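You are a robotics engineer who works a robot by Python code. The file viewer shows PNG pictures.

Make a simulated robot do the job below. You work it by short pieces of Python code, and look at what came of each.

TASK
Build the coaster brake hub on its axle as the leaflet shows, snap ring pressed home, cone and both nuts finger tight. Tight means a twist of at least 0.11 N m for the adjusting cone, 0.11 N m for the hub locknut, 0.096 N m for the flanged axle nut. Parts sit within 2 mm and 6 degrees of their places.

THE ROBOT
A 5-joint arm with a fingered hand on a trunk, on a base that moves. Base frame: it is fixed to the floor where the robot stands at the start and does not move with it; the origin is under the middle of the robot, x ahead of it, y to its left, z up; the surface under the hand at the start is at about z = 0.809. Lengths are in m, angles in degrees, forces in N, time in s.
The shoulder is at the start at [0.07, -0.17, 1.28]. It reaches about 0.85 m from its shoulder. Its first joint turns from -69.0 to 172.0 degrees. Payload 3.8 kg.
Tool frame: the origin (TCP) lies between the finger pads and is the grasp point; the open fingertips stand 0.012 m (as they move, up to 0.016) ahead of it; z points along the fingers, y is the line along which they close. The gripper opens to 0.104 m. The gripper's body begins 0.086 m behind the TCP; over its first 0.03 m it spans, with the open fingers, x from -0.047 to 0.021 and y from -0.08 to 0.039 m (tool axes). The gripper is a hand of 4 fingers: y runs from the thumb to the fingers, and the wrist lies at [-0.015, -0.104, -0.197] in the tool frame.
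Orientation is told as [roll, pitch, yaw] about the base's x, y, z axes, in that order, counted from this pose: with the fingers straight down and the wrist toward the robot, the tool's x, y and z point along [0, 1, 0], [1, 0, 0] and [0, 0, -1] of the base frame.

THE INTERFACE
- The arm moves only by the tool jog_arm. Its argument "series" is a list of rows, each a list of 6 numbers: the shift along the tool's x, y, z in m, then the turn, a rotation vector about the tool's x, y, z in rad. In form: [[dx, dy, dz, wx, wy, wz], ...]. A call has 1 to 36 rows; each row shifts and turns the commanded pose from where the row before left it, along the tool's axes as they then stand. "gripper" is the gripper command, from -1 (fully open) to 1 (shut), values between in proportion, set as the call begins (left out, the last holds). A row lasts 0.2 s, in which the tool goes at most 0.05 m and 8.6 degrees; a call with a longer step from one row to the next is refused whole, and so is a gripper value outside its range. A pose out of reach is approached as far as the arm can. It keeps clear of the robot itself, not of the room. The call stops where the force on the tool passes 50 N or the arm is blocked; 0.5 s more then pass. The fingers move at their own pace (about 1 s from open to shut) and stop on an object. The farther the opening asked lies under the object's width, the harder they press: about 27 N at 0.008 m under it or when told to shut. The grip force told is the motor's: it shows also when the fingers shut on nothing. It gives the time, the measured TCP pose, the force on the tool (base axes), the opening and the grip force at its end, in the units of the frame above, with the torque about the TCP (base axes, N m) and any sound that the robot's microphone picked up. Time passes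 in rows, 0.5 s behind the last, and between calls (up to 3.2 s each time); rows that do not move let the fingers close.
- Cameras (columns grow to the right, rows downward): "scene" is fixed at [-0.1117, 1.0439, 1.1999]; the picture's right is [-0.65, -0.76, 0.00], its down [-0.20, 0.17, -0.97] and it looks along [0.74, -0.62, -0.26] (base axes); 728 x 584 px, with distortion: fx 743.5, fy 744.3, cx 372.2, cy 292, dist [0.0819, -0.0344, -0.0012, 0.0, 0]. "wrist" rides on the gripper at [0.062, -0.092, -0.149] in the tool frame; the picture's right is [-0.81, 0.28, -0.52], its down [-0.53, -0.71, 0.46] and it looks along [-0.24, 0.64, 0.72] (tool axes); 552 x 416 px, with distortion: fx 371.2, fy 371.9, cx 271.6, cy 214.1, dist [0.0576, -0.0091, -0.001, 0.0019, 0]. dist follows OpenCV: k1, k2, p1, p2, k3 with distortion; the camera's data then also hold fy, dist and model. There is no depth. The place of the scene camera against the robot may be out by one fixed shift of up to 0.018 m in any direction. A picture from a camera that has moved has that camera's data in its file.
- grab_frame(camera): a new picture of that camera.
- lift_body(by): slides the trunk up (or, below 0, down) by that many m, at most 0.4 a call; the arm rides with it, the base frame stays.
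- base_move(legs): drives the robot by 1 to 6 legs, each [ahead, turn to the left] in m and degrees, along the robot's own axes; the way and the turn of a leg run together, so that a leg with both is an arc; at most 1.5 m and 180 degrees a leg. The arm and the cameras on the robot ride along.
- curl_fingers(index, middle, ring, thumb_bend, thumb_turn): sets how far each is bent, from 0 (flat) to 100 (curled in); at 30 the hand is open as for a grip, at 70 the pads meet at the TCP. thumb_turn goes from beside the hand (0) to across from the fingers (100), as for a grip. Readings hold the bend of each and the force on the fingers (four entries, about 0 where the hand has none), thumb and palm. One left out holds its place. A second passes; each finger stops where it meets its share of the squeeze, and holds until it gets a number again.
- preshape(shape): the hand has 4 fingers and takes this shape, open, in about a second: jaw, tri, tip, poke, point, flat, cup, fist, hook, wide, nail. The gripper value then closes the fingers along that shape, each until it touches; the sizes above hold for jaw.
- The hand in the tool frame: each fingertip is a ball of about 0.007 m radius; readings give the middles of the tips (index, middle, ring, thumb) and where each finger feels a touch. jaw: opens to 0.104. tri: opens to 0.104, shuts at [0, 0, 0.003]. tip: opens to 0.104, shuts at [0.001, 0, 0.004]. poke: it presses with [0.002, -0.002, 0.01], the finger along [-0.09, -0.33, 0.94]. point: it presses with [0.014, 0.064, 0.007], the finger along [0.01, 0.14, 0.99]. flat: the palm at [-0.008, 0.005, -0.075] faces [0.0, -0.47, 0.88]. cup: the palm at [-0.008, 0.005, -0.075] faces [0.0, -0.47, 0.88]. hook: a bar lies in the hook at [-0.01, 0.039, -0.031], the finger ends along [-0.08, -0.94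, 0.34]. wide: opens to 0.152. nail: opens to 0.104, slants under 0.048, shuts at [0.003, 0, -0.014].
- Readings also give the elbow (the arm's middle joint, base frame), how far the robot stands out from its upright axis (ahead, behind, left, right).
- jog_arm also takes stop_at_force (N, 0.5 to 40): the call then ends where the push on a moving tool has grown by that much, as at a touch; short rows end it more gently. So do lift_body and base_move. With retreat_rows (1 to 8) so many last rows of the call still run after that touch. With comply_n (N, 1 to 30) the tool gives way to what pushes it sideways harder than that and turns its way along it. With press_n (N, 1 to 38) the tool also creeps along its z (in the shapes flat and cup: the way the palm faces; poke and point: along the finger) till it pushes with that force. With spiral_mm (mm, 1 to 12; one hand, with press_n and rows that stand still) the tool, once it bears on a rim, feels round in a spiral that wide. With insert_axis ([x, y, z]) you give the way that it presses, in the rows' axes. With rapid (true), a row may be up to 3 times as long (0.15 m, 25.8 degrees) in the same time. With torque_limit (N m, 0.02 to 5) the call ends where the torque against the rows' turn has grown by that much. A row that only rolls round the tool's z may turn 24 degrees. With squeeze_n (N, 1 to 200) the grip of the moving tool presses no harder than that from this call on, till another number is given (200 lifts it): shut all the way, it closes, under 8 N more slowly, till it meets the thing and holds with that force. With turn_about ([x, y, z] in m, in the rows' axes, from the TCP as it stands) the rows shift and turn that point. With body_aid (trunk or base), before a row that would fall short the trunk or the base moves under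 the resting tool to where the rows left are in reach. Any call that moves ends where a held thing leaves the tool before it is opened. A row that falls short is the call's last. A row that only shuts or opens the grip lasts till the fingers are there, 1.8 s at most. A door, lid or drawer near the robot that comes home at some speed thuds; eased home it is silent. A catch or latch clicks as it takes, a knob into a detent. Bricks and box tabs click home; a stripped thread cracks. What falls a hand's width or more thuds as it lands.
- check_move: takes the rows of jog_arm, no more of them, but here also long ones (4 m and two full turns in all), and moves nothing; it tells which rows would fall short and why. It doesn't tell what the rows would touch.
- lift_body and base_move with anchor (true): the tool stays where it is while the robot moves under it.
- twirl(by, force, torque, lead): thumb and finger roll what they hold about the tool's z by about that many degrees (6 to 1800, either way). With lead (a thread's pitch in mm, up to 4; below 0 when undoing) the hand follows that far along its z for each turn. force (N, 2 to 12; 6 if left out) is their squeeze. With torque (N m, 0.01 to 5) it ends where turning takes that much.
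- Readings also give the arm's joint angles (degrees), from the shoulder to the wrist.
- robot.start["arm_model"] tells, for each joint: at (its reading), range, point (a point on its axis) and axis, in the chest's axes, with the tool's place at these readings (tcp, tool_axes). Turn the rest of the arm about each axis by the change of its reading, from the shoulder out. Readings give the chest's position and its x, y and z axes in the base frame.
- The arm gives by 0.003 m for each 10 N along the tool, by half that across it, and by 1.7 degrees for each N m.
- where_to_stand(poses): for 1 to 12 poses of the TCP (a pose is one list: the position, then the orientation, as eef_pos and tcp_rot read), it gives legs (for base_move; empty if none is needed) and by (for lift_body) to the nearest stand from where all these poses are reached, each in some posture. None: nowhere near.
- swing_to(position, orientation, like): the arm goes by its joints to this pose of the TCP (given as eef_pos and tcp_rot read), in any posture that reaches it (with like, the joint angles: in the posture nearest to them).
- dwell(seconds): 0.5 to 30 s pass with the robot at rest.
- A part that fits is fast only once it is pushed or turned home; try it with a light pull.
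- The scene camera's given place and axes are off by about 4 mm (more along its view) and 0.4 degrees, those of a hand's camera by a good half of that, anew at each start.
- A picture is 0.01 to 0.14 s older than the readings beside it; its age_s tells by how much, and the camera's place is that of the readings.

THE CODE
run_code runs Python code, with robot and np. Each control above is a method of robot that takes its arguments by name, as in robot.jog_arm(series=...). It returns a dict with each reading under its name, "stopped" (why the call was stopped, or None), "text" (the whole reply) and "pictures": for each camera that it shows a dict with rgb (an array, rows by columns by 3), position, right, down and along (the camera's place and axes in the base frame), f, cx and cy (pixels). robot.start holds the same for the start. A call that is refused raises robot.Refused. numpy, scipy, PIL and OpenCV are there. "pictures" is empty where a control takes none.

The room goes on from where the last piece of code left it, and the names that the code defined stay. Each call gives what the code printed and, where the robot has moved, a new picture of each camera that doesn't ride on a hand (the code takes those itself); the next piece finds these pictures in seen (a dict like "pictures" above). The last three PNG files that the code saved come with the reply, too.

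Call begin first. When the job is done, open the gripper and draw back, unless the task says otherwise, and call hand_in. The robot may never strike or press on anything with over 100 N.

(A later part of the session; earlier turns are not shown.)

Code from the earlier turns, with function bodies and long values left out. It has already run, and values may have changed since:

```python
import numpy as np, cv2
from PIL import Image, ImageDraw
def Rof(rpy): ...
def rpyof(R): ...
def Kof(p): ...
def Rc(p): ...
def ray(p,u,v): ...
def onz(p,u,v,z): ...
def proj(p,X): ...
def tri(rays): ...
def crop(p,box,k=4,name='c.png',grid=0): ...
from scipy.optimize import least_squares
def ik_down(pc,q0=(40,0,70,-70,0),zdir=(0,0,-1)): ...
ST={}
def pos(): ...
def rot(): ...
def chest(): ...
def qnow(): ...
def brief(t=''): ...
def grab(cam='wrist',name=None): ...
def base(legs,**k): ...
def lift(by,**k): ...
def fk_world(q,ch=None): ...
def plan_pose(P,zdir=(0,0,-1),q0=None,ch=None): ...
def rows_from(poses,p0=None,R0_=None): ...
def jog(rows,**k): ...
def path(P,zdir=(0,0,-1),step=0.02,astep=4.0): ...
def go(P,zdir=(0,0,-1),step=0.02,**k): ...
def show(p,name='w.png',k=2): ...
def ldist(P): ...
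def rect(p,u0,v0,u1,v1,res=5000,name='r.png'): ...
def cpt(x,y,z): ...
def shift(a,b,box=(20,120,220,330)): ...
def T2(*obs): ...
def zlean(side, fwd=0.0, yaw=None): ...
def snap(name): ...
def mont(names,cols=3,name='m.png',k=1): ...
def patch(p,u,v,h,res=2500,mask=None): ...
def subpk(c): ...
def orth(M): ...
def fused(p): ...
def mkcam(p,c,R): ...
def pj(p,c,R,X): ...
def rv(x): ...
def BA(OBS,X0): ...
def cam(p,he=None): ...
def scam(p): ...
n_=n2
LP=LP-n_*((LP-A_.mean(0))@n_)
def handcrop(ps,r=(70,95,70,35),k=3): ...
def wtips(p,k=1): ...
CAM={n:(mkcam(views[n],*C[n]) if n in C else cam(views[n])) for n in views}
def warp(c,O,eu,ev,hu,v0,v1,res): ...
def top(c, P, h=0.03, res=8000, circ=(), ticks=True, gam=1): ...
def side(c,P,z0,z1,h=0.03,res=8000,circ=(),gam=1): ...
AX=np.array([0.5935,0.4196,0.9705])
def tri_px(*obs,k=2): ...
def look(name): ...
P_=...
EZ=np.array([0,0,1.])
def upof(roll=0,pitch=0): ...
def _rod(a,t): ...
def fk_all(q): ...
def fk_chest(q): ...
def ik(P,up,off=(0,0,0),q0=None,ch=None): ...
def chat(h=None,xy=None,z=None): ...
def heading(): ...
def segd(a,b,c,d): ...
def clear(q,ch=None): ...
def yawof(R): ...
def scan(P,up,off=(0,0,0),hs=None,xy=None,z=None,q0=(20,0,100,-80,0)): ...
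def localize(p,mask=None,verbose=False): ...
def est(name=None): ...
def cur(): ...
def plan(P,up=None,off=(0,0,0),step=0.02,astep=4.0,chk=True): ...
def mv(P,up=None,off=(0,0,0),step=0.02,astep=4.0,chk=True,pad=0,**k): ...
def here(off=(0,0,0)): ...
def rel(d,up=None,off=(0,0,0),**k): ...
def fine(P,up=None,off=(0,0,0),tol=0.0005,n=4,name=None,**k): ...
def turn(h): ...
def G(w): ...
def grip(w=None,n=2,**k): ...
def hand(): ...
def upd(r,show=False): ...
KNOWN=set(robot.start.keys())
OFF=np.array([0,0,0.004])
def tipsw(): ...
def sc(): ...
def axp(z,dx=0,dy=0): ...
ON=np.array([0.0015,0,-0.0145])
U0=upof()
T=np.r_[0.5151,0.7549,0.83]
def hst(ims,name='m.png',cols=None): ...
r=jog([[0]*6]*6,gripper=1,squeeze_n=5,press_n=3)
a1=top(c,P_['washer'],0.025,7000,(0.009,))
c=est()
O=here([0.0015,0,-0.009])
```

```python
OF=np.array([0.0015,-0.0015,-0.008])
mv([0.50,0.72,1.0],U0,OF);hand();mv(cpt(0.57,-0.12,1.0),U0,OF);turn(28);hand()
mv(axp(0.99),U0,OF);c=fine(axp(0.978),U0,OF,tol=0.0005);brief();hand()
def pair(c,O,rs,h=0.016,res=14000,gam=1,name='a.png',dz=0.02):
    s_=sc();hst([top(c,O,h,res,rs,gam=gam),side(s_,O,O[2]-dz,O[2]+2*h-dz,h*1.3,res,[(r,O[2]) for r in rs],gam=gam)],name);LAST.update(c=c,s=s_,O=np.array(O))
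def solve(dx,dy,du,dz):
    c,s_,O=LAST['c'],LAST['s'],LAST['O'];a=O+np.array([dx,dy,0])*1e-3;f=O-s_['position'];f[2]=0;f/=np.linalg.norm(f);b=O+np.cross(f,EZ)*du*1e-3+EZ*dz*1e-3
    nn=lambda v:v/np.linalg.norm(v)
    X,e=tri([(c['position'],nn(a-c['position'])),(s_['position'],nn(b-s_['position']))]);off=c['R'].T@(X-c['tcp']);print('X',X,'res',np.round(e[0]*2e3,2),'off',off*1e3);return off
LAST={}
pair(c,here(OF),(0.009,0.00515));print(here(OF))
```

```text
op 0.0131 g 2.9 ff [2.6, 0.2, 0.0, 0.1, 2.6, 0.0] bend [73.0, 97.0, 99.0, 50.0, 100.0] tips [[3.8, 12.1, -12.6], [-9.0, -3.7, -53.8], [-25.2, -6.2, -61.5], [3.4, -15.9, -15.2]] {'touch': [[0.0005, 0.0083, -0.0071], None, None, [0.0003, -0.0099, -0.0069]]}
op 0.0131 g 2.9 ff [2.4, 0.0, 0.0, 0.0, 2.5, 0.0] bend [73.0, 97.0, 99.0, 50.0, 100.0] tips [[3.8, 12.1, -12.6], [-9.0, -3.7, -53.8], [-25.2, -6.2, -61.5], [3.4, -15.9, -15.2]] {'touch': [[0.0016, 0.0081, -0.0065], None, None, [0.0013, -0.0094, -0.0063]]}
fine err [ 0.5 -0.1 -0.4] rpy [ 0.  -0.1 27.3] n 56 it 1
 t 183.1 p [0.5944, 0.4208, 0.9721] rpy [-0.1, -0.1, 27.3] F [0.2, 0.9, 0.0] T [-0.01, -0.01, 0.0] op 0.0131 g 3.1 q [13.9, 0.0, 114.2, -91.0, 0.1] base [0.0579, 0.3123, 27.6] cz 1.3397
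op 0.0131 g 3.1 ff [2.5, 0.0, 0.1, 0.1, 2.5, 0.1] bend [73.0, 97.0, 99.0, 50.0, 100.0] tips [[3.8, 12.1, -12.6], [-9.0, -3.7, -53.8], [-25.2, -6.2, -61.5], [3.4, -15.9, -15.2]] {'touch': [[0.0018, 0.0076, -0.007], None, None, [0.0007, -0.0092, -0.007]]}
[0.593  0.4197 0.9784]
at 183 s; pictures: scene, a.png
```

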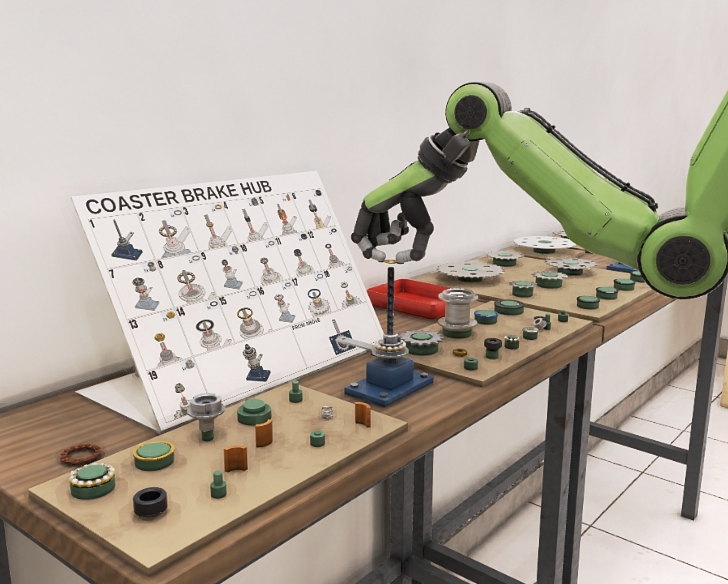

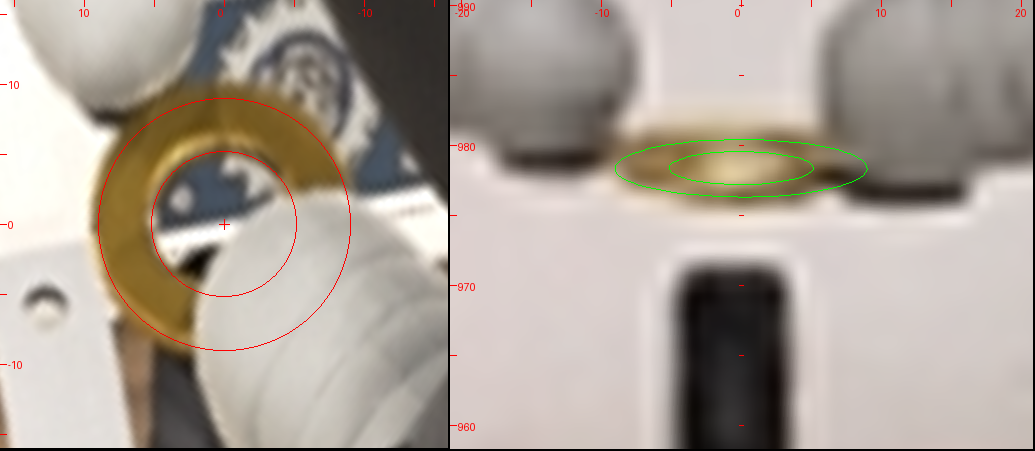

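```python
OF=solve(0.5,0.3,-0.5,0)
mv(axp(0.973),U0,OF,step=0.002);c=fine(axp(0.973),U0,OF,tol=0.0004,n=3);hand()
r=mv(axp(0.961),U0,OF,step=0.002,stop_at_force=2);c=est();hand();brief();print(here(OF))
pair(c,here(OF),(0.009,0.00515),dz=0.01)
```

```text
X [0.5935 0.42   0.9784] res 0.07 off [ 1.5265 -0.9421 -7.9754]
fine err [ 0.1 -0.2  0.1] rpy [-0.  -0.1 27.3] n 51 it 3
op 0.0131 g 2.8 ff [2.5, 0.0, 0.0, 0.0, 2.5, 0.1] bend [73.0, 97.0, 99.0, 50.0, 100.0] tips [[2.8, 13.2, -13.7], [-9.0, -3.7, -53.8], [-25.2, -6.2, -61.5], [3.4, -15.9, -15.2]] {'touch': [[0.0009, 0.0076, -0.0067], None, None, [0.0012, -0.0104, -0.0062]]}
op 0.0126 g 2.7 ff [3.0, 0.1, 0.0, 0.1, 2.7, 0.0] bend [73.0, 97.0, 99.0, 50.0, 100.0] tips [[3.6, 12.9, -13.6], [-9.0, -3.7, -53.8], [-25.2, -6.2, -61.5], [2.5, -14.7, -14.9]] {'touch': [[0.0007, 0.0093, -0.0069], None, None, [0.0016, -0.0099, -0.0075]]}
 t 187.1 p [0.5939, 0.4199, 0.9531] rpy [0.0, -0.1, 27.2] F [0.2, -0.2, 0.5] T [-0.03, -0.01, 0.01] op 0.0126 g 2.7 q [12.3, 0.1, 112.2, -87.5, 0.1] base [0.0579, 0.3123, 27.6] cz 1.3397
[0.5936 0.4196 0.9604]
at 187 s; pictures: scene, a.png
```

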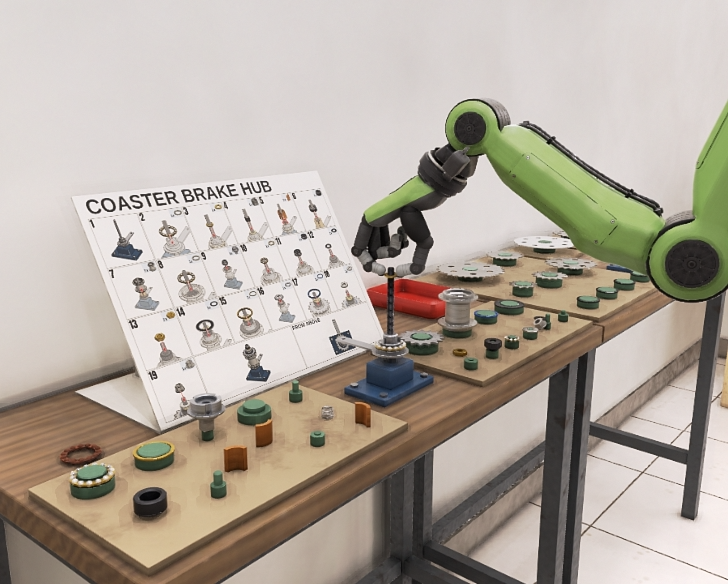

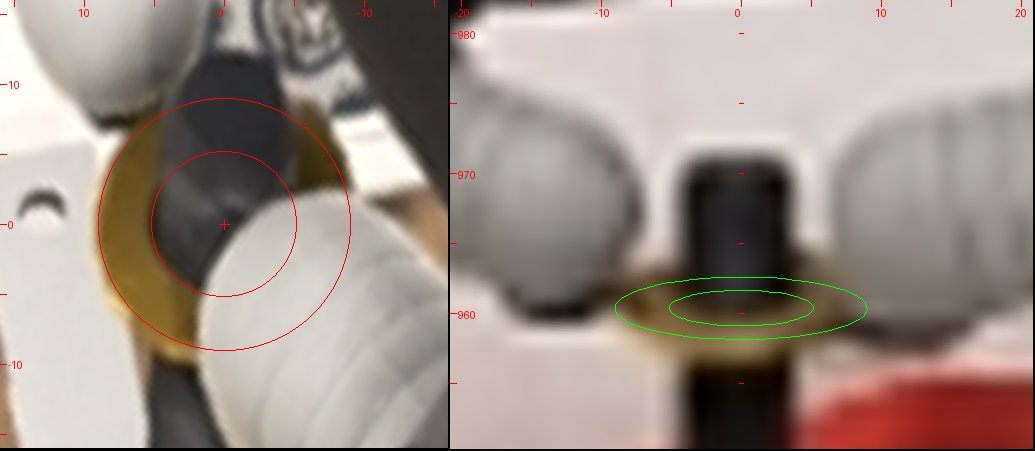

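```python
r=mv(axp(0.960),upof(12),OF,astep=2);c=fine(axp(0.960),upof(12),OF,tol=0.0005,n=2);hand()
r=mv(axp(0.955),upof(23),OF,astep=2);c=fine(axp(0.955),upof(23),OF,tol=0.0005,n=2);hand();brief()
pair(c,here(OF),(0.009,0.00515),dz=0.012,h=0.02,res=11000)
```

```text
fine err [-0.  -0.  -0.2] rpy [12.2 -0.   9.7] n 58 it 1
op 0.0126 g 3.6 ff [2.6, 0.0, 0.1, 0.0, 2.7, 0.1] bend [73.0, 97.0, 99.0, 50.0, 100.0] tips [[3.6, 12.9, -13.6], [-9.0, -3.7, -53.8], [-25.2, -6.2, -61.5], [2.5, -14.7, -14.9]] {'touch': [[0.0011, 0.0086, -0.0064], None, None, [0.0, -0.0104, -0.0067]]}
fine err [-0.1 -0.3 -0.2] rpy [23.2 -0.3 -2.7] n 60 it 1
op 0.0126 g 3.0 ff [2.8, 0.0, 0.1, 0.0, 2.7, 0.1] bend [73.0, 97.0, 99.0, 50.0, 100.0] tips [[3.6, 12.9, -13.6], [-9.0, -3.7, -53.8], [-25.2, -6.2, -61.5], [2.5, -14.7, -14.9]] {'touch': [[0.0009, 0.0093, -0.0069], None, None, [0.001, -0.0102, -0.007]]}
 t 192.8 p [0.595, 0.4223, 0.9479] rpy [23.2, -0.3, -2.8] F [0.6, -0.1, 0.0] T [-0.02, 0.01, -0.03] op 0.0126 g 3.0 q [5.4, 2.3, 115.2, -77.6, 38.6] base [0.0579, 0.3123, 27.6] cz 1.3388
at 193 s; pictures: scene, a.png
```

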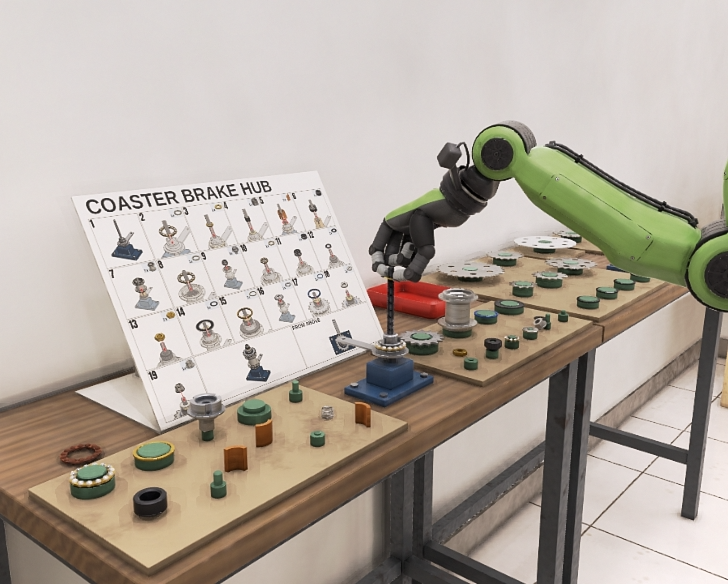

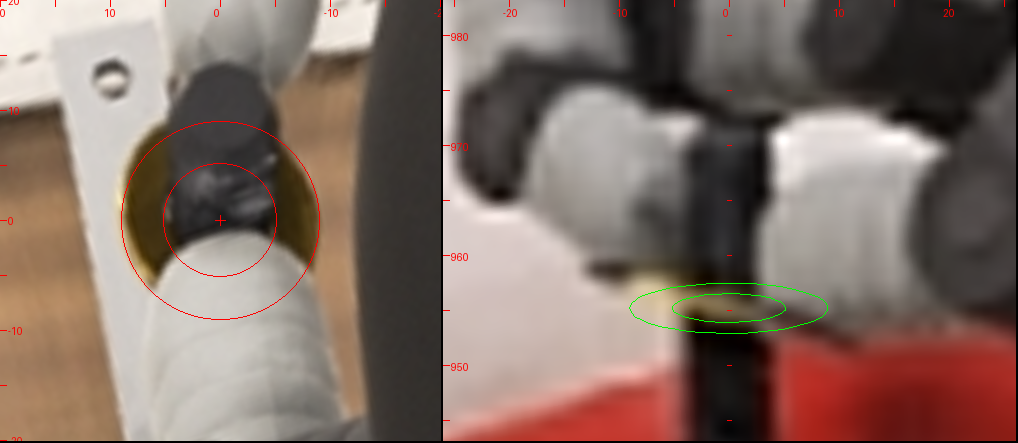

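```python
U=upof(23)
for z in (0.935,0.91,0.886):
    r=mv(axp(z),U,OF,step=0.004,stop_at_force=2.5);c=fine(axp(z),U,OF,tol=0.0006,n=1);hand()
    if r['stopped']:break
brief();pair(c,here(OF),(0.009,0.00515),dz=0.02,h=0.02,res=11000)
```

```text
fine err [ 0.1  0.6 -0.5] rpy [22.9  0.1 -2.7] n 48 it 1
op 0.0125 g 3.3 ff [3.1, 0.0, 0.0, 0.1, 1.9, 0.1] bend [73.0, 97.0, 99.0, 50.0, 100.0] tips [[3.6, 12.9, -13.6], [-9.0, -3.7, -53.8], [-25.2, -6.2, -61.5], [3.2, -14.8, -15.4]] {'touch': [[0.0028, 0.0081, -0.0069], None, None, [0.0017, -0.0098, -0.0067]]}
NEW stopped in row 4 the force on the tool changed by as much as was asked; the commanded pose now lies on the row's line, as far along as the tool got
STOPPED: stopped in row 4: the force on the tool changed by as much as was asked; the commanded pose now lies on the row's line, as far along as the tool got
fine err [ 0.1 -0.3 -0.7] rpy [23.   0.2 -2.5] n 45 it 1
op 0.0126 g 3.1 ff [3.6, 0.0, 0.0, 0.0, 2.2, 0.1] bend [73.0, 97.0, 99.0, 50.0, 100.0] tips [[3.6, 12.9, -13.6], [-9.0, -3.7, -53.8], [-25.2, -6.2, -61.5], [2.4, -14.9, -14.7]] {'touch': [[0.0009, 0.0089, -0.0067], None, None, [0.0009, -0.0105, -0.0069]]}
 t 197.5 p [0.5934, 0.4223, 0.903] rpy [23.1, 0.3, -2.5] F [2.2, -1.5, 0.9] T [0.03, 0.0, -0.03] op 0.0126 g 3.1 q [3.1, 2.1, 108.7, -69.4, 38.4] base [0.0579, 0.3124, 27.6] cz 1.3388
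at 197 s; pictures: scene, a.png
```

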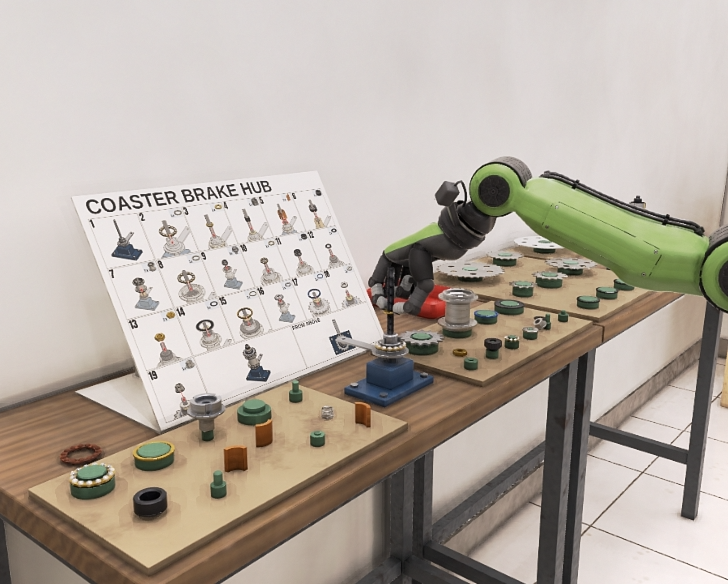

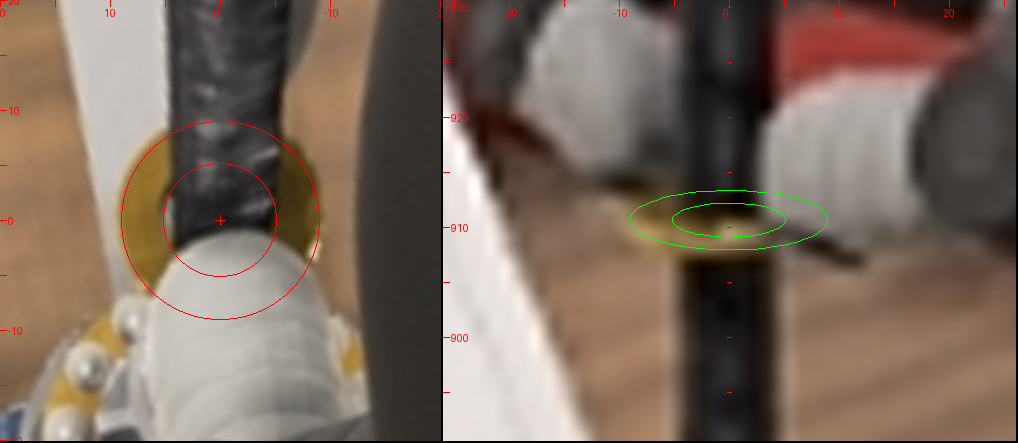

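```python
KNOWN.update(['stopped in row %d'%i for i in range(40)])
grip(0.032,n=3);hand();brief();c=est()
a=top(c,axp(0.8795),0.025,8000,(0.009,))
mv(axp(1.0),U,OF)
hst([a,side(sc(),AX,0.85,0.90,0.03,8000,[(0.009,0.879)])],'a.png')
```

```text
op 0.0325 g 0.0 ff [0.0, 0.1, 0.0, 0.0, 0.1, 0.1] bend [69.0, 93.0, 95.0, 50.0, 100.0] tips [[1.8, 23.7, -14.6], [-9.2, -3.2, -46.9], [-25.0, -7.4, -54.8], [1.5, -23.4, -14.6]] {}
 t 199.7 p [0.5927, 0.4229, 0.9008] rpy [23.1, 0.3, -2.5] F [0.4, -0.1, -0.1] T [0.04, 0.01, -0.04] op 0.0325 g 0.0 q [2.9, 2.0, 108.6, -69.1, 38.4] base [0.0579, 0.3123, 27.6] cz 1.3388
at 201 s; pictures: scene, a.png
```

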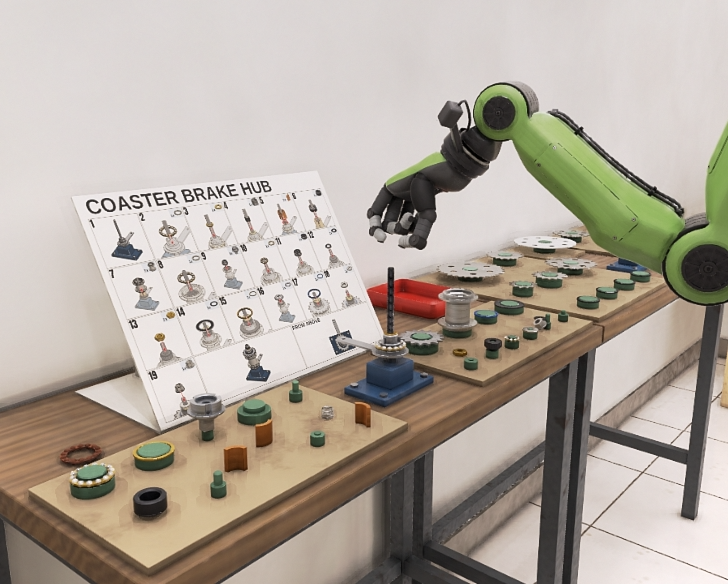

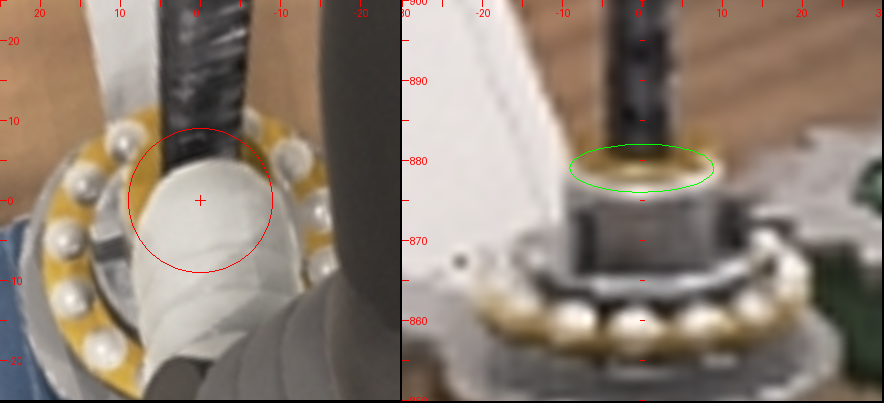

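```python
U=upof(28);P_['spring']=np.array([0.5582,0.5512,0.818])
for o in scan(P_['spring'],U,OFF,hs=range(25,60,10)): print(o)
rel([-0.03,0,0.0],U,OF);upd(robot.preshape(shape='tip'));grip(0.026,squeeze_n=20);turn(40)
mv(P_['spring']+[0,0,0.15],U,OFF);mv(P_['spring']+[0,0,0.05],U,OFF,stop_at_force=4);c=fine(P_['spring']+[0,0,0.05],U,OFF,tol=0.001);brief()
pair(c,np.array([0.5582,0.5512,0.821]),(0.007,0.0055),dz=0.02)
```

```text
(25, np.float64(8.8), [7.0, -14.0, 83.0, -47.0, 22.0], (np.float64(0.006), 'wrist-table'))
(35, np.float64(7.5), [3.0, -4.0, 90.0, -48.0, 36.0], (np.float64(0.006), 'wrist-table'))
(45, np.float64(6.7), [-2.0, 7.0, 95.0, -49.0, 51.0], (np.float64(0.006), 'wrist-table'))
(55, np.float64(7.0), [-9.0, 18.0, 100.0, -48.0, 68.0], (np.float64(0.006), 'wrist-table'))
fine err [-0.1 -0.1  0.2] rpy [28.   0.   7.1] n 30 it 1
 t 212.5 p [0.5583, 0.5503, 0.8731] rpy [28.0, 0.0, 7.0] F [0.5, 0.2, 1.2] T [-0.01, -0.02, -0.01] op 0.0267 g 0.0 q [1.5, 1.0, 102.3, -58.6, 42.8] base [0.0543, 0.3162, 40.0] cz 1.3388
at 213 s; pictures: scene, a.png
```

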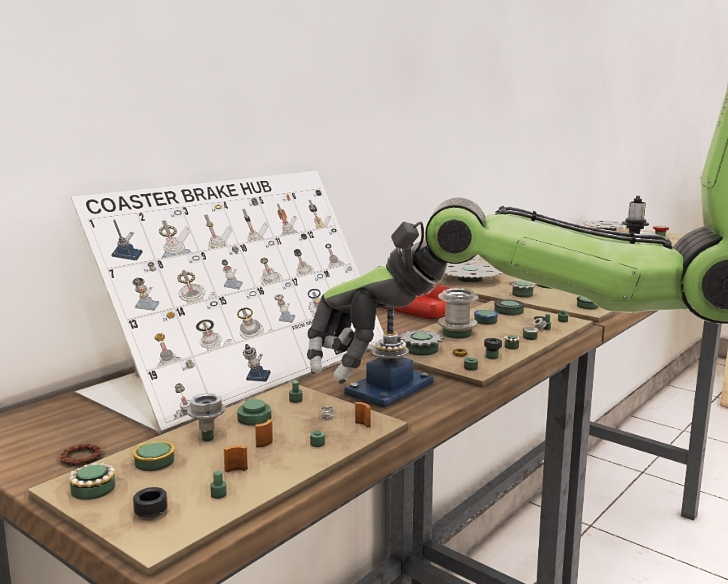

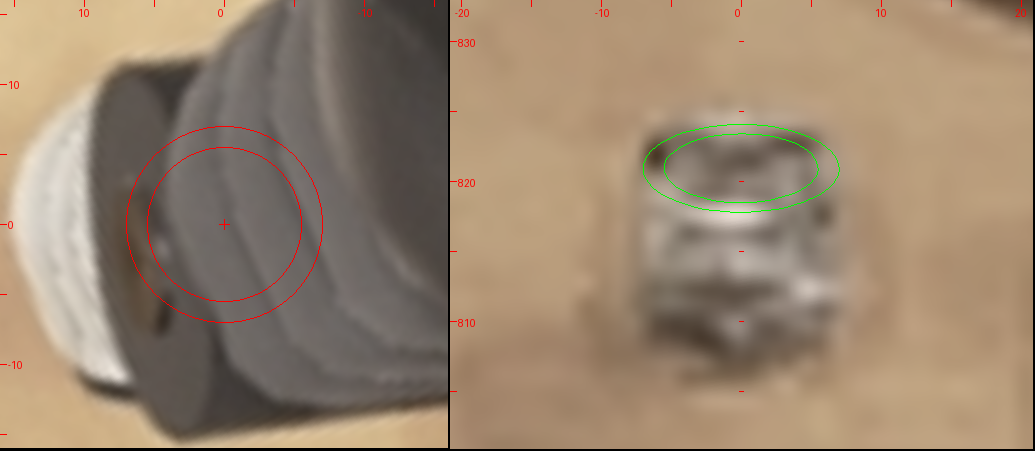

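```python
OBST={'shell':([0.684,0.2,0.81],[0.684,0.2,0.86],0.035),'driver':([0.598,0.689,0.81],[0.598,0.689,0.845],0.024),'cone':([0.5935,0.4196,0.81],[0.5935,0.4196,0.85],0.04)}
def clear(q,ch=None):
    c,A=ch or chest();p,R,pts=fk_all(q);W=lambda x:c+A@x;Tl=lambda x:W(p+R@np.array(x))
    caps={'upper':(W(pts[1]),W(pts[2]),0.055),'fore':(W(pts[2]),W(pts[3]),0.055),'wrist':(W(pts[3]),Tl([-0.015,-0.05,-0.128]),0.038),'cam':(Tl([0.062,-0.092,-0.149]),Tl([0.03,-0.08,-0.155]),0.022)}
    out={}
    for n,(a,b,r) in caps.items():
        out[n+'-axle']=segd(a,b,np.r_[AX[:2],0.85],AX)-r-0.005
        for k,(u,v,rr) in OBST.items(): out[n+'-'+k]=segd(a,b,np.array(u),np.array(v))-r-rr
        P=a+(b-a)*np.linspace(0,1,8)[:,None];aa=P[:,0]*0.9854+P[:,1]*0.1702
        out[n+'-table']=np.min(np.hypot(np.maximum(0.54-aa,0),np.maximum(P[:,2]-0.84,0)))-r
        out[n+'-leaf']=np.min((P-LP)@n_)-r
    k=min(out,key=out.get);return float(round(out[k],3)),k
def upd(r,show=False):
    for k in [k for k in ST if 'touch' in k or 'sound' in k or 'hear' in k or 'mean' in k]: del ST[k]
    for k,v in r.items():
        if k!='pictures':
            if k not in KNOWN and not('touch'==k or 'mean' in k or k.startswith('stopped')): print('NEW',k,v)
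            ST[k]=v
    if r.get('stopped'): print('STOPPED:',r['stopped'][:110])
    if show: print(r['text'])
    return r
a=[top(CAM[n],[0.5582,0.5512,0.821],0.014,12000,(0.007,)) for n in ('s1','c8')]
T=np.array([0.5582,0.5512,0.8185])
mv(T+[0,0,0.015],U,OFF,step=0.01,stop_at_force=4);c=fine(T+[0,0,0.015],U,OFF,tol=0.0006)
mv(T,U,OFF,step=0.004,stop_at_force=3);c=fine(T,U,OFF,tol=0.0005);brief();hand()
hst(a+[top(c,[0.5582,0.5512,0.821],0.02,8400,(0.007,)),side(sc(),T,0.80,0.84,0.03,8400)],'a.png')
```

```text
fine err [-0.6  0.1 -0.2] rpy [27.9  0.1  7. ] n 19 it 4
fine err [-0.1 -0.3 -0.1] rpy [28.1 -0.2  7.3] n 14 it 4
 t 220.0 p [0.5581, 0.5491, 0.8222] rpy [28.0, -0.1, 7.3] F [-0.3, 0.0, 0.4] T [0.01, 0.0, 0.02] op 0.0265 g 0.0 q [1.0, 0.9, 92.7, -48.3, 42.6] base [0.0543, 0.3162, 40.0] cz 1.3388
op 0.0265 g 0.0 ff [0.0, 0.0, 0.0, 0.0, 0.1, 0.1] bend [60.0, 93.0, 95.0, 60.0, 100.0] tips [[0.0, 19.2, 3.1], [-8.4, -3.0, -46.5], [-24.3, -6.9, -53.9], [-0.2, -20.7, 2.8]] {}
at 220 s; pictures: scene, a.png
```

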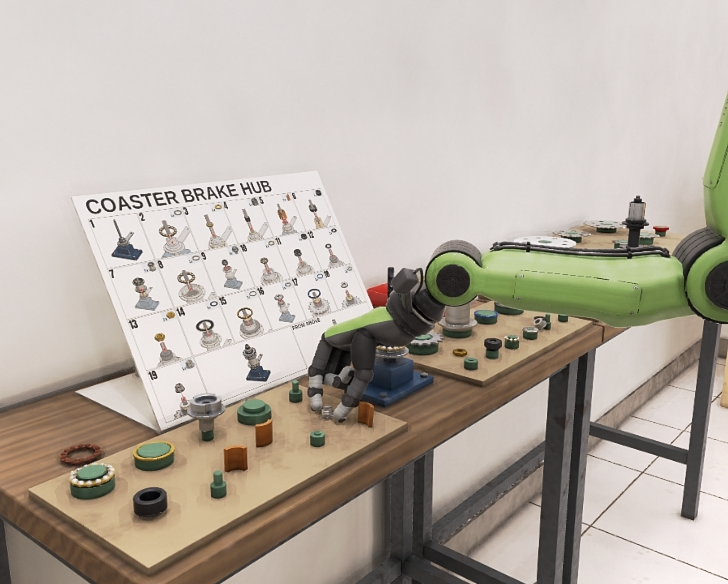

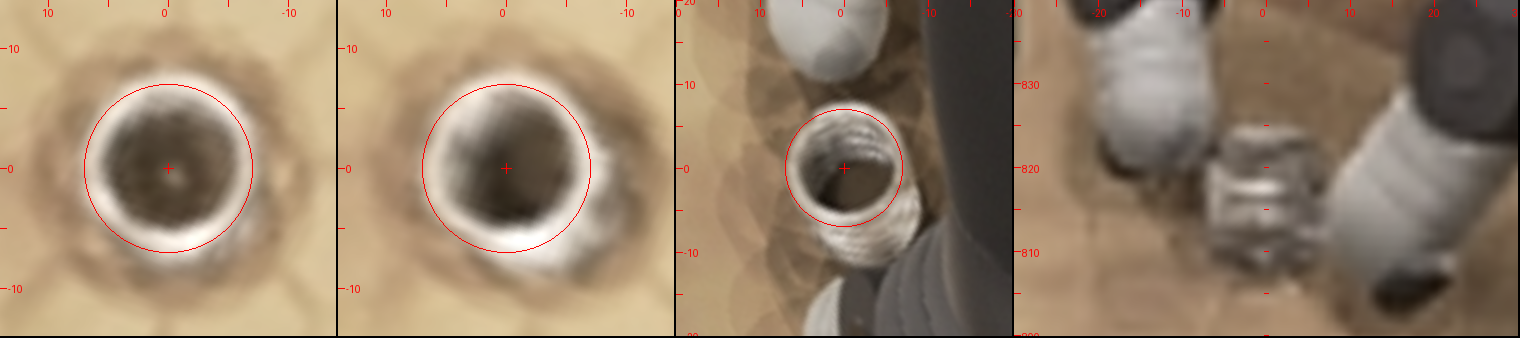

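```python
rel([0.0003,0.0,-0.001],off=OFF);grip(None,n=3,squeeze_n=4);hand();c=est();OF=c['R'].T@(np.array([0.5586,0.5510,0.8215])-c['tcp']);print(OF*1e3)
rel([0,0,0.03],off=OFF,step=0.006);hand();c=est()
pair(c,here(OF),(0.007,0.0055),dz=0.02)
```

```text
op 0.0099 g 2.9 ff [3.4, 0.0, 0.0, 0.0, 5.0, 0.0] bend [65.0, 97.0, 99.0, 66.0, 100.0] tips [[1.3, 12.3, 4.1], [-7.5, -2.7, -52.5], [-25.0, -6.4, -61.4], [1.0, -14.3, 2.7]] {'touch': [[0.0, 0.0069, 0.0028], None, None, [-0.001, -0.0102, 0.0047]]}
[1.4408 0.2473 0.7291]
op 0.009 g 3.4 ff [3.0, 0.0, 0.0, 0.0, 3.0, 0.0] bend [65.0, 97.0, 99.0, 67.0, 100.0] tips [[1.3, 12.3, 4.1], [-8.1, -2.7, -53.8], [-25.5, -5.9, -61.2], [1.0, -14.3, 2.7]] {'touch': [[0.0, 0.0069, 0.0033], None, None, [0.0003, -0.0083, 0.0029]]}
at 224 s; pictures: scene, a.png
```

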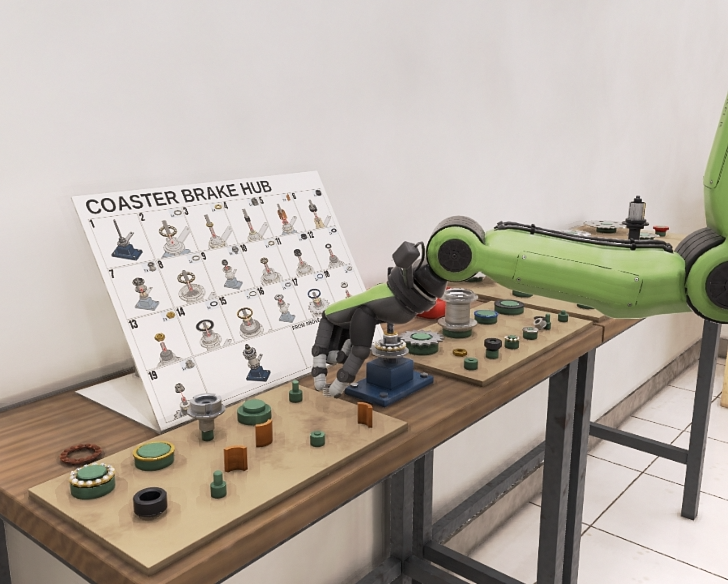

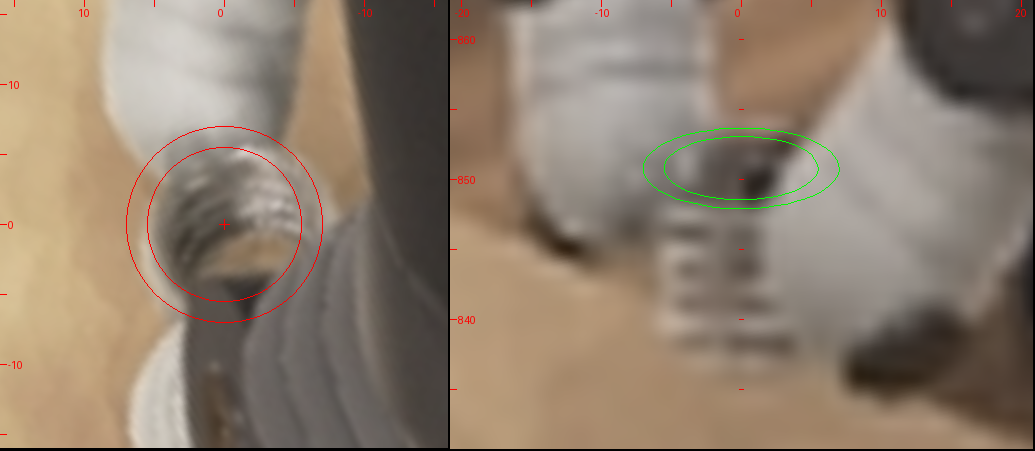

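```python
OF=solve(-0.6,-0.7,0.7,0)
mv([0.555,0.55,1.01],U,OF);turn(28)
mv(axp(1.0),U,OF);c=fine(axp(0.988),U,OF,tol=0.0004);brief();hand();print(here(OF))
pair(c,here(OF),(0.007,0.0055),dz=0.025)
```

```text
X [0.5577 0.5501 0.8508] res 0.2 off [ 0.9241 -0.3048  0.5089]
fine err [-0.1  0.4  0. ] rpy [27.9  0.1 -8.5] n 79 it 4
 t 231.9 p [0.5946, 0.4181, 0.9879] rpy [28.0, 0.1, -8.5] F [0.5, 0.4, 0.6] T [0.0, -0.04, -0.01] op 0.0105 g 2.7 q [5.9, 4.5, 122.1, -83.2, 47.8] base [0.0574, 0.3144, 28.3] cz 1.3388
op 0.0105 g 2.7 ff [3.1, 0.0, 0.0, 0.0, 3.1, 0.0] bend [65.0, 97.0, 99.0, 66.0, 100.0] tips [[1.3, 12.3, 4.1], [-8.1, -2.7, -53.8], [-25.5, -5.9, -61.2], [1.0, -14.3, 2.7]] {'touch': [[-0.0006, 0.0059, 0.0033], None, None, [-0.0005, -0.0082, 0.003]]}
[0.5936 0.4192 0.988 ]
at 232 s; pictures: scene, a.png
```

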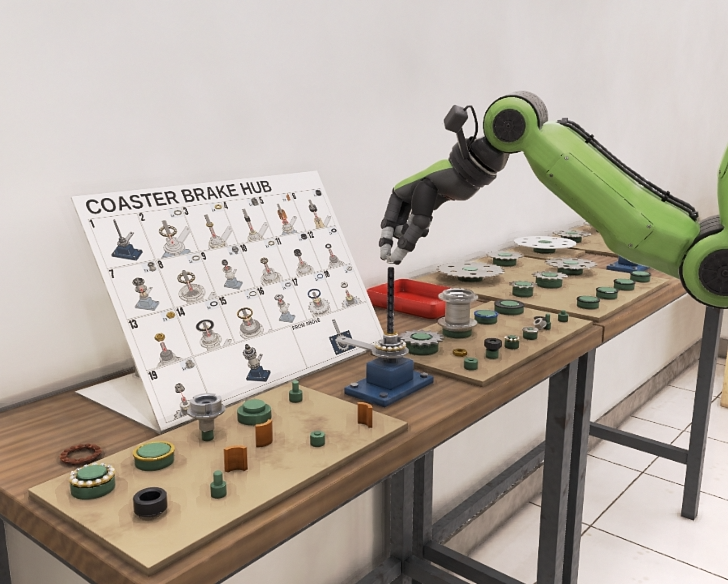

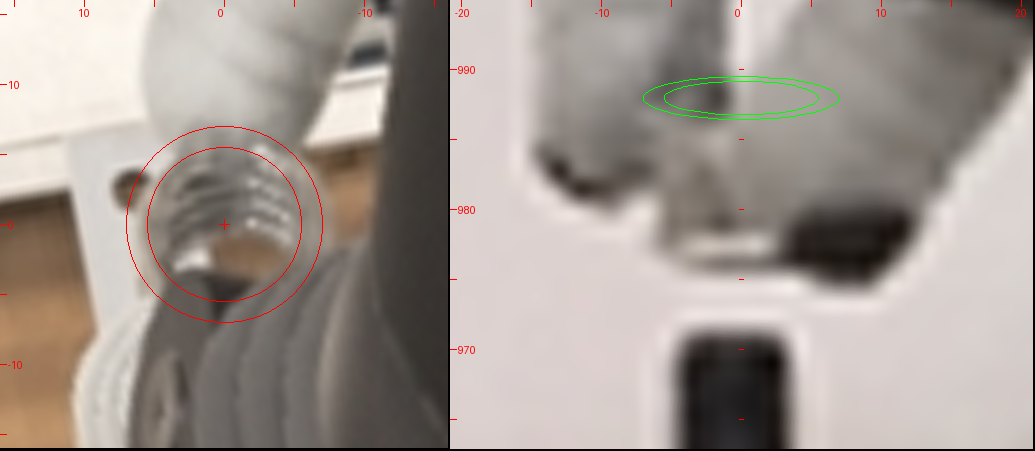

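```python
upd(robot.dwell(seconds=0.5));hand();brief()
c=est();print(here(OF))
if ST['grip_force']>1.5 and here(OF)[2]>0.985:
    mv(axp(0.985,0.0003,0.0003),U,OF,step=0.002);c=fine(axp(0.985,0.0003,0.0003),U,OF,tol=0.0004,n=3)
    r=mv(axp(0.965,0.0003,0.0003),U,OF,step=0.002,stop_at_force=2);c=est();hand();brief();print(here(OF))
pair(c,here(OF),(0.007,0.0055),dz=0.02)
```

```text
op 0.0105 g 2.6 ff [3.1, 0.2, 0.1, 0.0, 3.2, 0.0] bend [65.0, 97.0, 99.0, 66.0, 100.0] tips [[1.3, 12.3, 4.1], [-8.1, -2.7, -53.8], [-25.5, -5.9, -61.2], [1.0, -14.3, 2.7]] {'touch': [[-0.0001, 0.0071, 0.0034], None, None, [-0.0002, -0.0082, 0.0037]]}
 t 232.4 p [0.5947, 0.418, 0.988] rpy [28.0, 0.1, -8.5] F [0.2, 0.0, -0.7] T [0.02, 0.0, -0.01] op 0.0105 g 2.6 q [5.9, 4.6, 122.1, -83.2, 47.8] base [0.0574, 0.3144, 28.3] cz 1.3388
[0.5939 0.4191 0.988 ]
fine err [-0.7  0.1  0.6] rpy [27.9  0.1 -8.4] n 78 it 3
op 0.0105 g 3.2 ff [3.1, 0.0, 0.1, 0.0, 3.1, 0.1] bend [65.0, 97.0, 99.0, 66.0, 100.0] tips [[1.3, 12.3, 4.1], [-8.1, -2.7, -53.8], [-25.5, -5.9, -61.2], [1.0, -14.3, 2.7]] {'touch': [[0.0001, 0.007, 0.004], None, None, [0.0006, -0.0078, 0.0031]]}
 t 237.0 p [0.5931, 0.4197, 0.9658] rpy [27.9, 0.1, -8.1] F [0.1, -0.6, 0.3] T [-0.02, 0.02, 0.0] op 0.0105 g 3.2 q [3.8, 4.4, 119.4, -78.1, 47.5] base [0.0574, 0.3144, 28.3] cz 1.3388
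[0.5933 0.4196 0.9653]
at 237 s; pictures: scene, a.png
```

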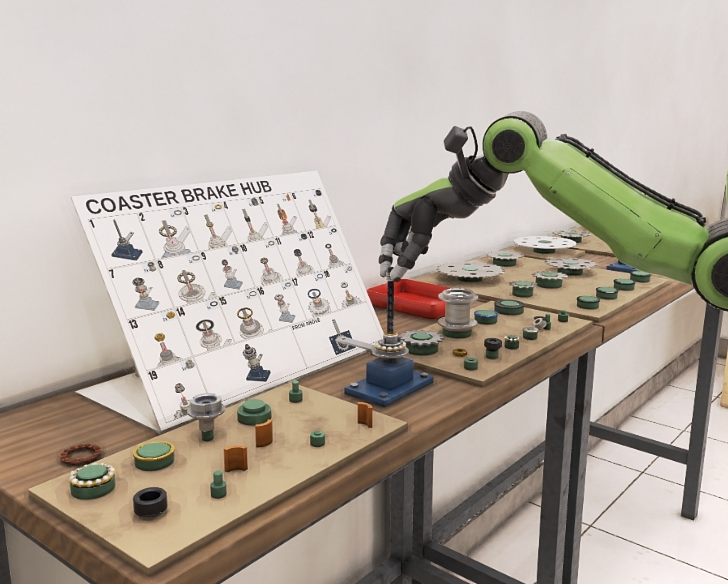

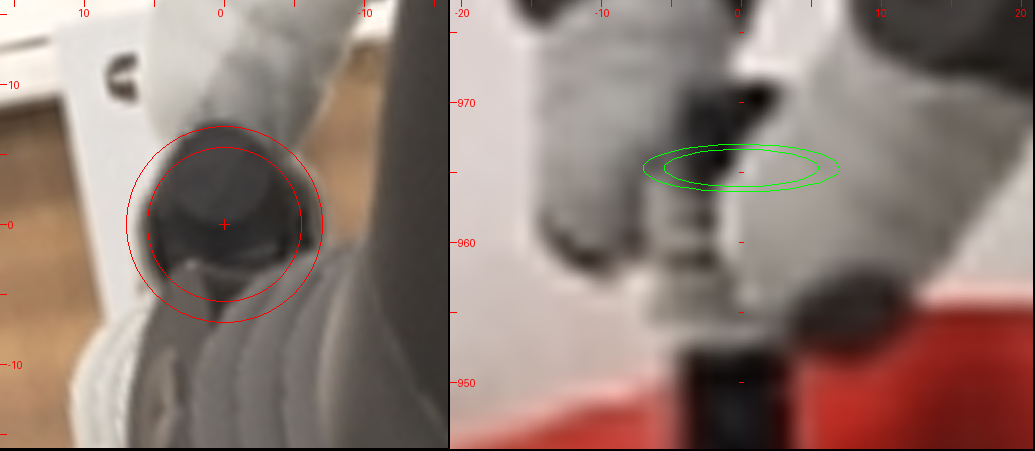

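```python
for z in (0.94,0.915,0.8945):
    r=mv(axp(z),U,OF,step=0.004,stop_at_force=2.5)
    if r['stopped']:c=est();break
    c=fine(axp(z),U,OF,tol=0.0006,n=1)
hand();brief();print(here(OF))
if here(OF)[2]<0.90:
    grip(0.026,n=3);hand();mv(axp(1.01),U,OF);c=est('e3')
hst([top(c,axp(0.892),0.025,8000,(0.007,)),side(sc(),AX,0.85,0.91,0.03,8000,[(0.007,0.8925)])],'a.png')
```

```text
fine err [ 0.  -0.5  0.1] rpy [28.1 -0.  -8. ] n 62 it 1
fine err [-0.1  0.4 -0.7] rpy [28.  -0.2 -7.6] n 50 it 1
fine err [0.2 0.  0. ] rpy [28.   0.  -7.6] n 43 it 0
op 0.0097 g 3.0 ff [3.3, 0.0, 0.0, 0.0, 3.3, 0.0] bend [65.0, 97.0, 99.0, 67.0, 100.0] tips [[1.3, 12.3, 4.1], [-8.1, -2.7, -53.8], [-25.5, -5.9, -61.2], [1.1, -13.5, 2.8]] {'touch': [[0.0004, 0.0075, 0.0034], None, None, [0.0, -0.0071, 0.0028]]}
 t 243.8 p [0.5939, 0.4177, 0.8938] rpy [28.0, 0.0, -7.6] F [0.2, 0.8, 0.4] T [-0.02, 0.0, 0.01] op 0.0097 g 3.0 q [-0.4, 4.0, 108.9, -63.5, 47.1] base [0.0574, 0.3144, 28.3] cz 1.3388
[0.5933 0.4196 0.8945]
op 0.0238 g 0.1 ff [0.0, 0.0, 0.0, 0.0, 0.0, 0.0] bend [59.0, 93.0, 95.0, 61.0, 100.0] tips [[0.5, 20.0, 3.4], [-8.9, -4.0, -47.9], [-25.2, -6.5, -56.2], [-0.7, -21.5, 2.3]] {}
at 247 s; pictures: scene, a.png
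```

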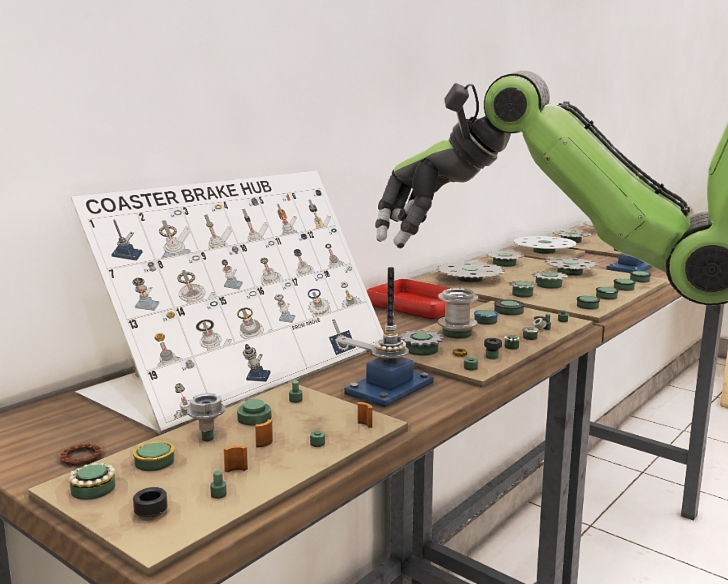

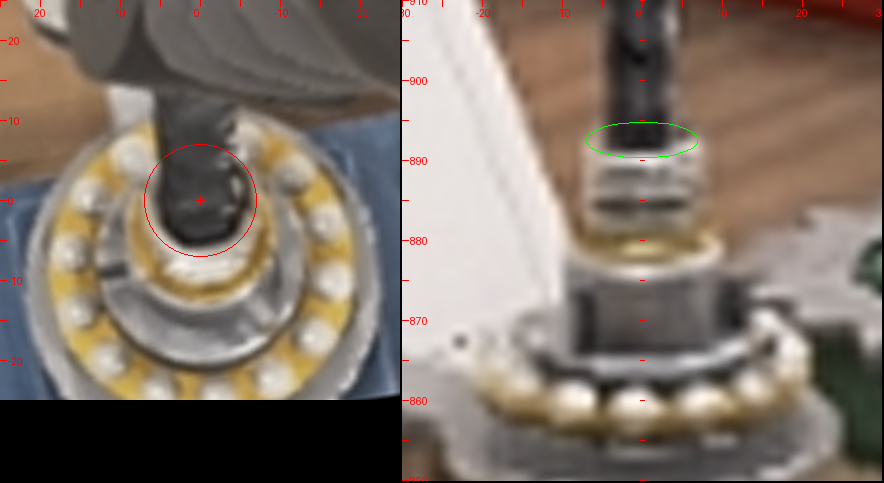

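```python
lib6=r'''
from scipy.ndimage import map_coordinates,gaussian_filter1d
def edges(c,X,Tn,rad,pol=None):
    # X: contour points, Tn: points just outside; returns the normals and the edge points found
    C_,R_=np.array(c['position']),Rc(c);a=pj(c,C_,R_,X);t=pj(c,C_,R_,Tn[0])-a;o=pj(c,C_,R_,Tn[1])-a
    n=np.c_[t[:,1],-t[:,0]];n/=np.linalg.norm(n,axis=1)[:,None];n*=np.sign((n*o).sum(1))[:,None]
    s=np.arange(-rad-1.5,rad+1.51,0.25);Pp=a[:,None]+s[None,:,None]*n[:,None]
    H,Wd=c['rgb'].shape[:2];ok=(Pp[...,0].min(1)>0)&(Pp[...,1].min(1)>0)&(Pp[...,0].max(1)<Wd-1)&(Pp[...,1].max(1)<H-1)
    I=np.stack([map_coordinates(c['rgb'][...,k].astype(float),[Pp[...,1],Pp[...,0]],order=1,mode='nearest') for k in range(3)],-1)
    g=gaussian_filter1d(I,2.0,axis=1,order=1)*4
    m=np.linalg.norm(g,axis=2) if pol is None else np.maximum(g@np.array(pol,float),0)
    w=m*np.exp(-0.5*(s/(rad*1.0))**2);w[:,np.abs(s)>rad]=0;k=w.argmax(1)
    for _ in range(3):
        i=np.arange(len(k));k=np.clip(k+(m[i,np.minimum(k+1,len(s)-1)]>m[i,k])*1-(m[i,k-1]>m[i,k])*1,1,len(s)-2)
    i=np.arange(len(k));den=m[i,k-1]-2*m[i,k]+m[i,k+1];d=np.where(den<-1e-6,0.5*(m[i,k-1]-m[i,k+1])/np.minimum(den,-1e-6),0)
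    return n,a+n*(s[k]+np.clip(d,-1,1)*0.25)[:,None],np.clip(m[i,k]/20,0,1)*ok
def fitmodel(model,x0,sig,cams,rads=(4,2.5,1.5,1.2),pol=None):
    x0=np.array(x0,float);sig=np.array(sig,float);x=x0.copy()
    for rad in rads:
        E=[]
        for c in cams:
            X,T1,T2,w0=model(x,c);n,e,w=edges(c,X,(T1,T2),rad,pol);E.append((n,e,w*w0))
        def f(y):
            xx=x0+y*sig;r=[]
            for c,(n,e,w) in zip(cams,E):
                d=((pj(c,np.array(c['position']),Rc(c),model(xx,c)[0])-e)*n).sum(1)/0.35
                r.append(w*np.sign(d)*np.sqrt(np.log1p(d*d))*0.6)
            return np.concatenate(r+[y])
        x=x0+least_squares(f,(x-x0)/sig).x*sig
    return x
SH=dict(ri=0.0103,ro=0.0147,ha=np.radians(52),H=0.026)
def shoe_outline(ri,ro,ha):
    a=np.linspace(-ha*0.93,ha*0.93,16);b=np.linspace(-ha*0.9,ha*0.9,12);t=np.linspace(0.25,0.75,4)
    P=[];T=[];N=[]
    for u in a:P.append([ro*np.cos(u),ro*np.sin(u)]);T.append([-np.sin(u),np.cos(u)]);N.append([np.cos(u),np.sin(u)])
    for u in b:P.append([ri*np.cos(u),ri*np.sin(u)]);T.append([-np.sin(u),np.cos(u)]);N.append([-np.cos(u),-np.sin(u)])
    for sg in(-1,1):
        for u in t:
            r=ri+(ro-ri)*u;P.append([r*np.cos(ha),sg*r*np.sin(ha)]);T.append([np.cos(ha),sg*np.sin(ha)]);N.append([-np.sin(ha),sg*np.cos(ha)])
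    z=lambda v:np.c_[np.array(v),np.zeros(len(v))]
    return z(P),z(T),z(N)
XM=0.0105
def shoe_model(x,c):
    # x: grip point (XM from the shoe's axis) on the top face, convex direction in degrees
    ri,ro,ha=(x[4],x[5],x[6]) if len(x)>4 else (SH['ri'],SH['ro'],SH['ha'])
    P,T,N=shoe_outline(ri,ro,ha);Z=_rod(EZ,np.radians(x[3]));X=x[:3]+(P-[XM,0,0])@Z.T
    return X,X+1e-4*T@Z.T,X+1e-4*N@Z.T,np.ones(len(X))
def overlay(c,model,x,h=0.02,res=9000,O=None,gam=1):
    O=np.array(x[:3] if O is None else O);im=Image.fromarray(top(c,O,h,res,gam=gam));d=ImageDraw.Draw(im);o=np.array(c['position'])
    X,_,_,w=model(x,c)
    for p_,w_ in zip(X,w):
        if w_==0:continue
        y=o+(p_-o)*(O[2]-o[2])/(p_[2]-o[2])-O;u,v=(h-y[1])*res,(h-y[0])*res;d.ellipse([u-1,v-1,u+1,v+1],fill=(0,0,255))
    return np.array(im)
'''
open('lib6.py','w').write(lib6); exec(lib6)
mv(cpt(0.52,-0.157,1.01),U0,OFF);turn(40)
mv([0.55,0.545,0.92],U0,OFF);est('f1')
mv([0.58,0.60,0.90],U0,OFF);est('f2')
mv([0.57,0.66,0.91],U0,OFF);est('f3');print([CAM[n]['n'] for n in ('f1','f2','f3')])
SHO={'A':[0.5148,0.7018,0.835,-31.2],'B':[0.5454,0.6482,0.835,185.7],'C':[0.5143,0.5308,0.835,279.8]}
S2=sc()
hst([overlay(CAM[v],shoe_model,np.array(SHO[n])) for n,vs in (('A',('f1','f2','f3')),('B',('f1','f2','f3')),('C',('f1','s1','c8'))) for v in vs],'a.png',5)
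```

```text
[23, 5, 0]
at 257 s; pictures: scene, a.png
```

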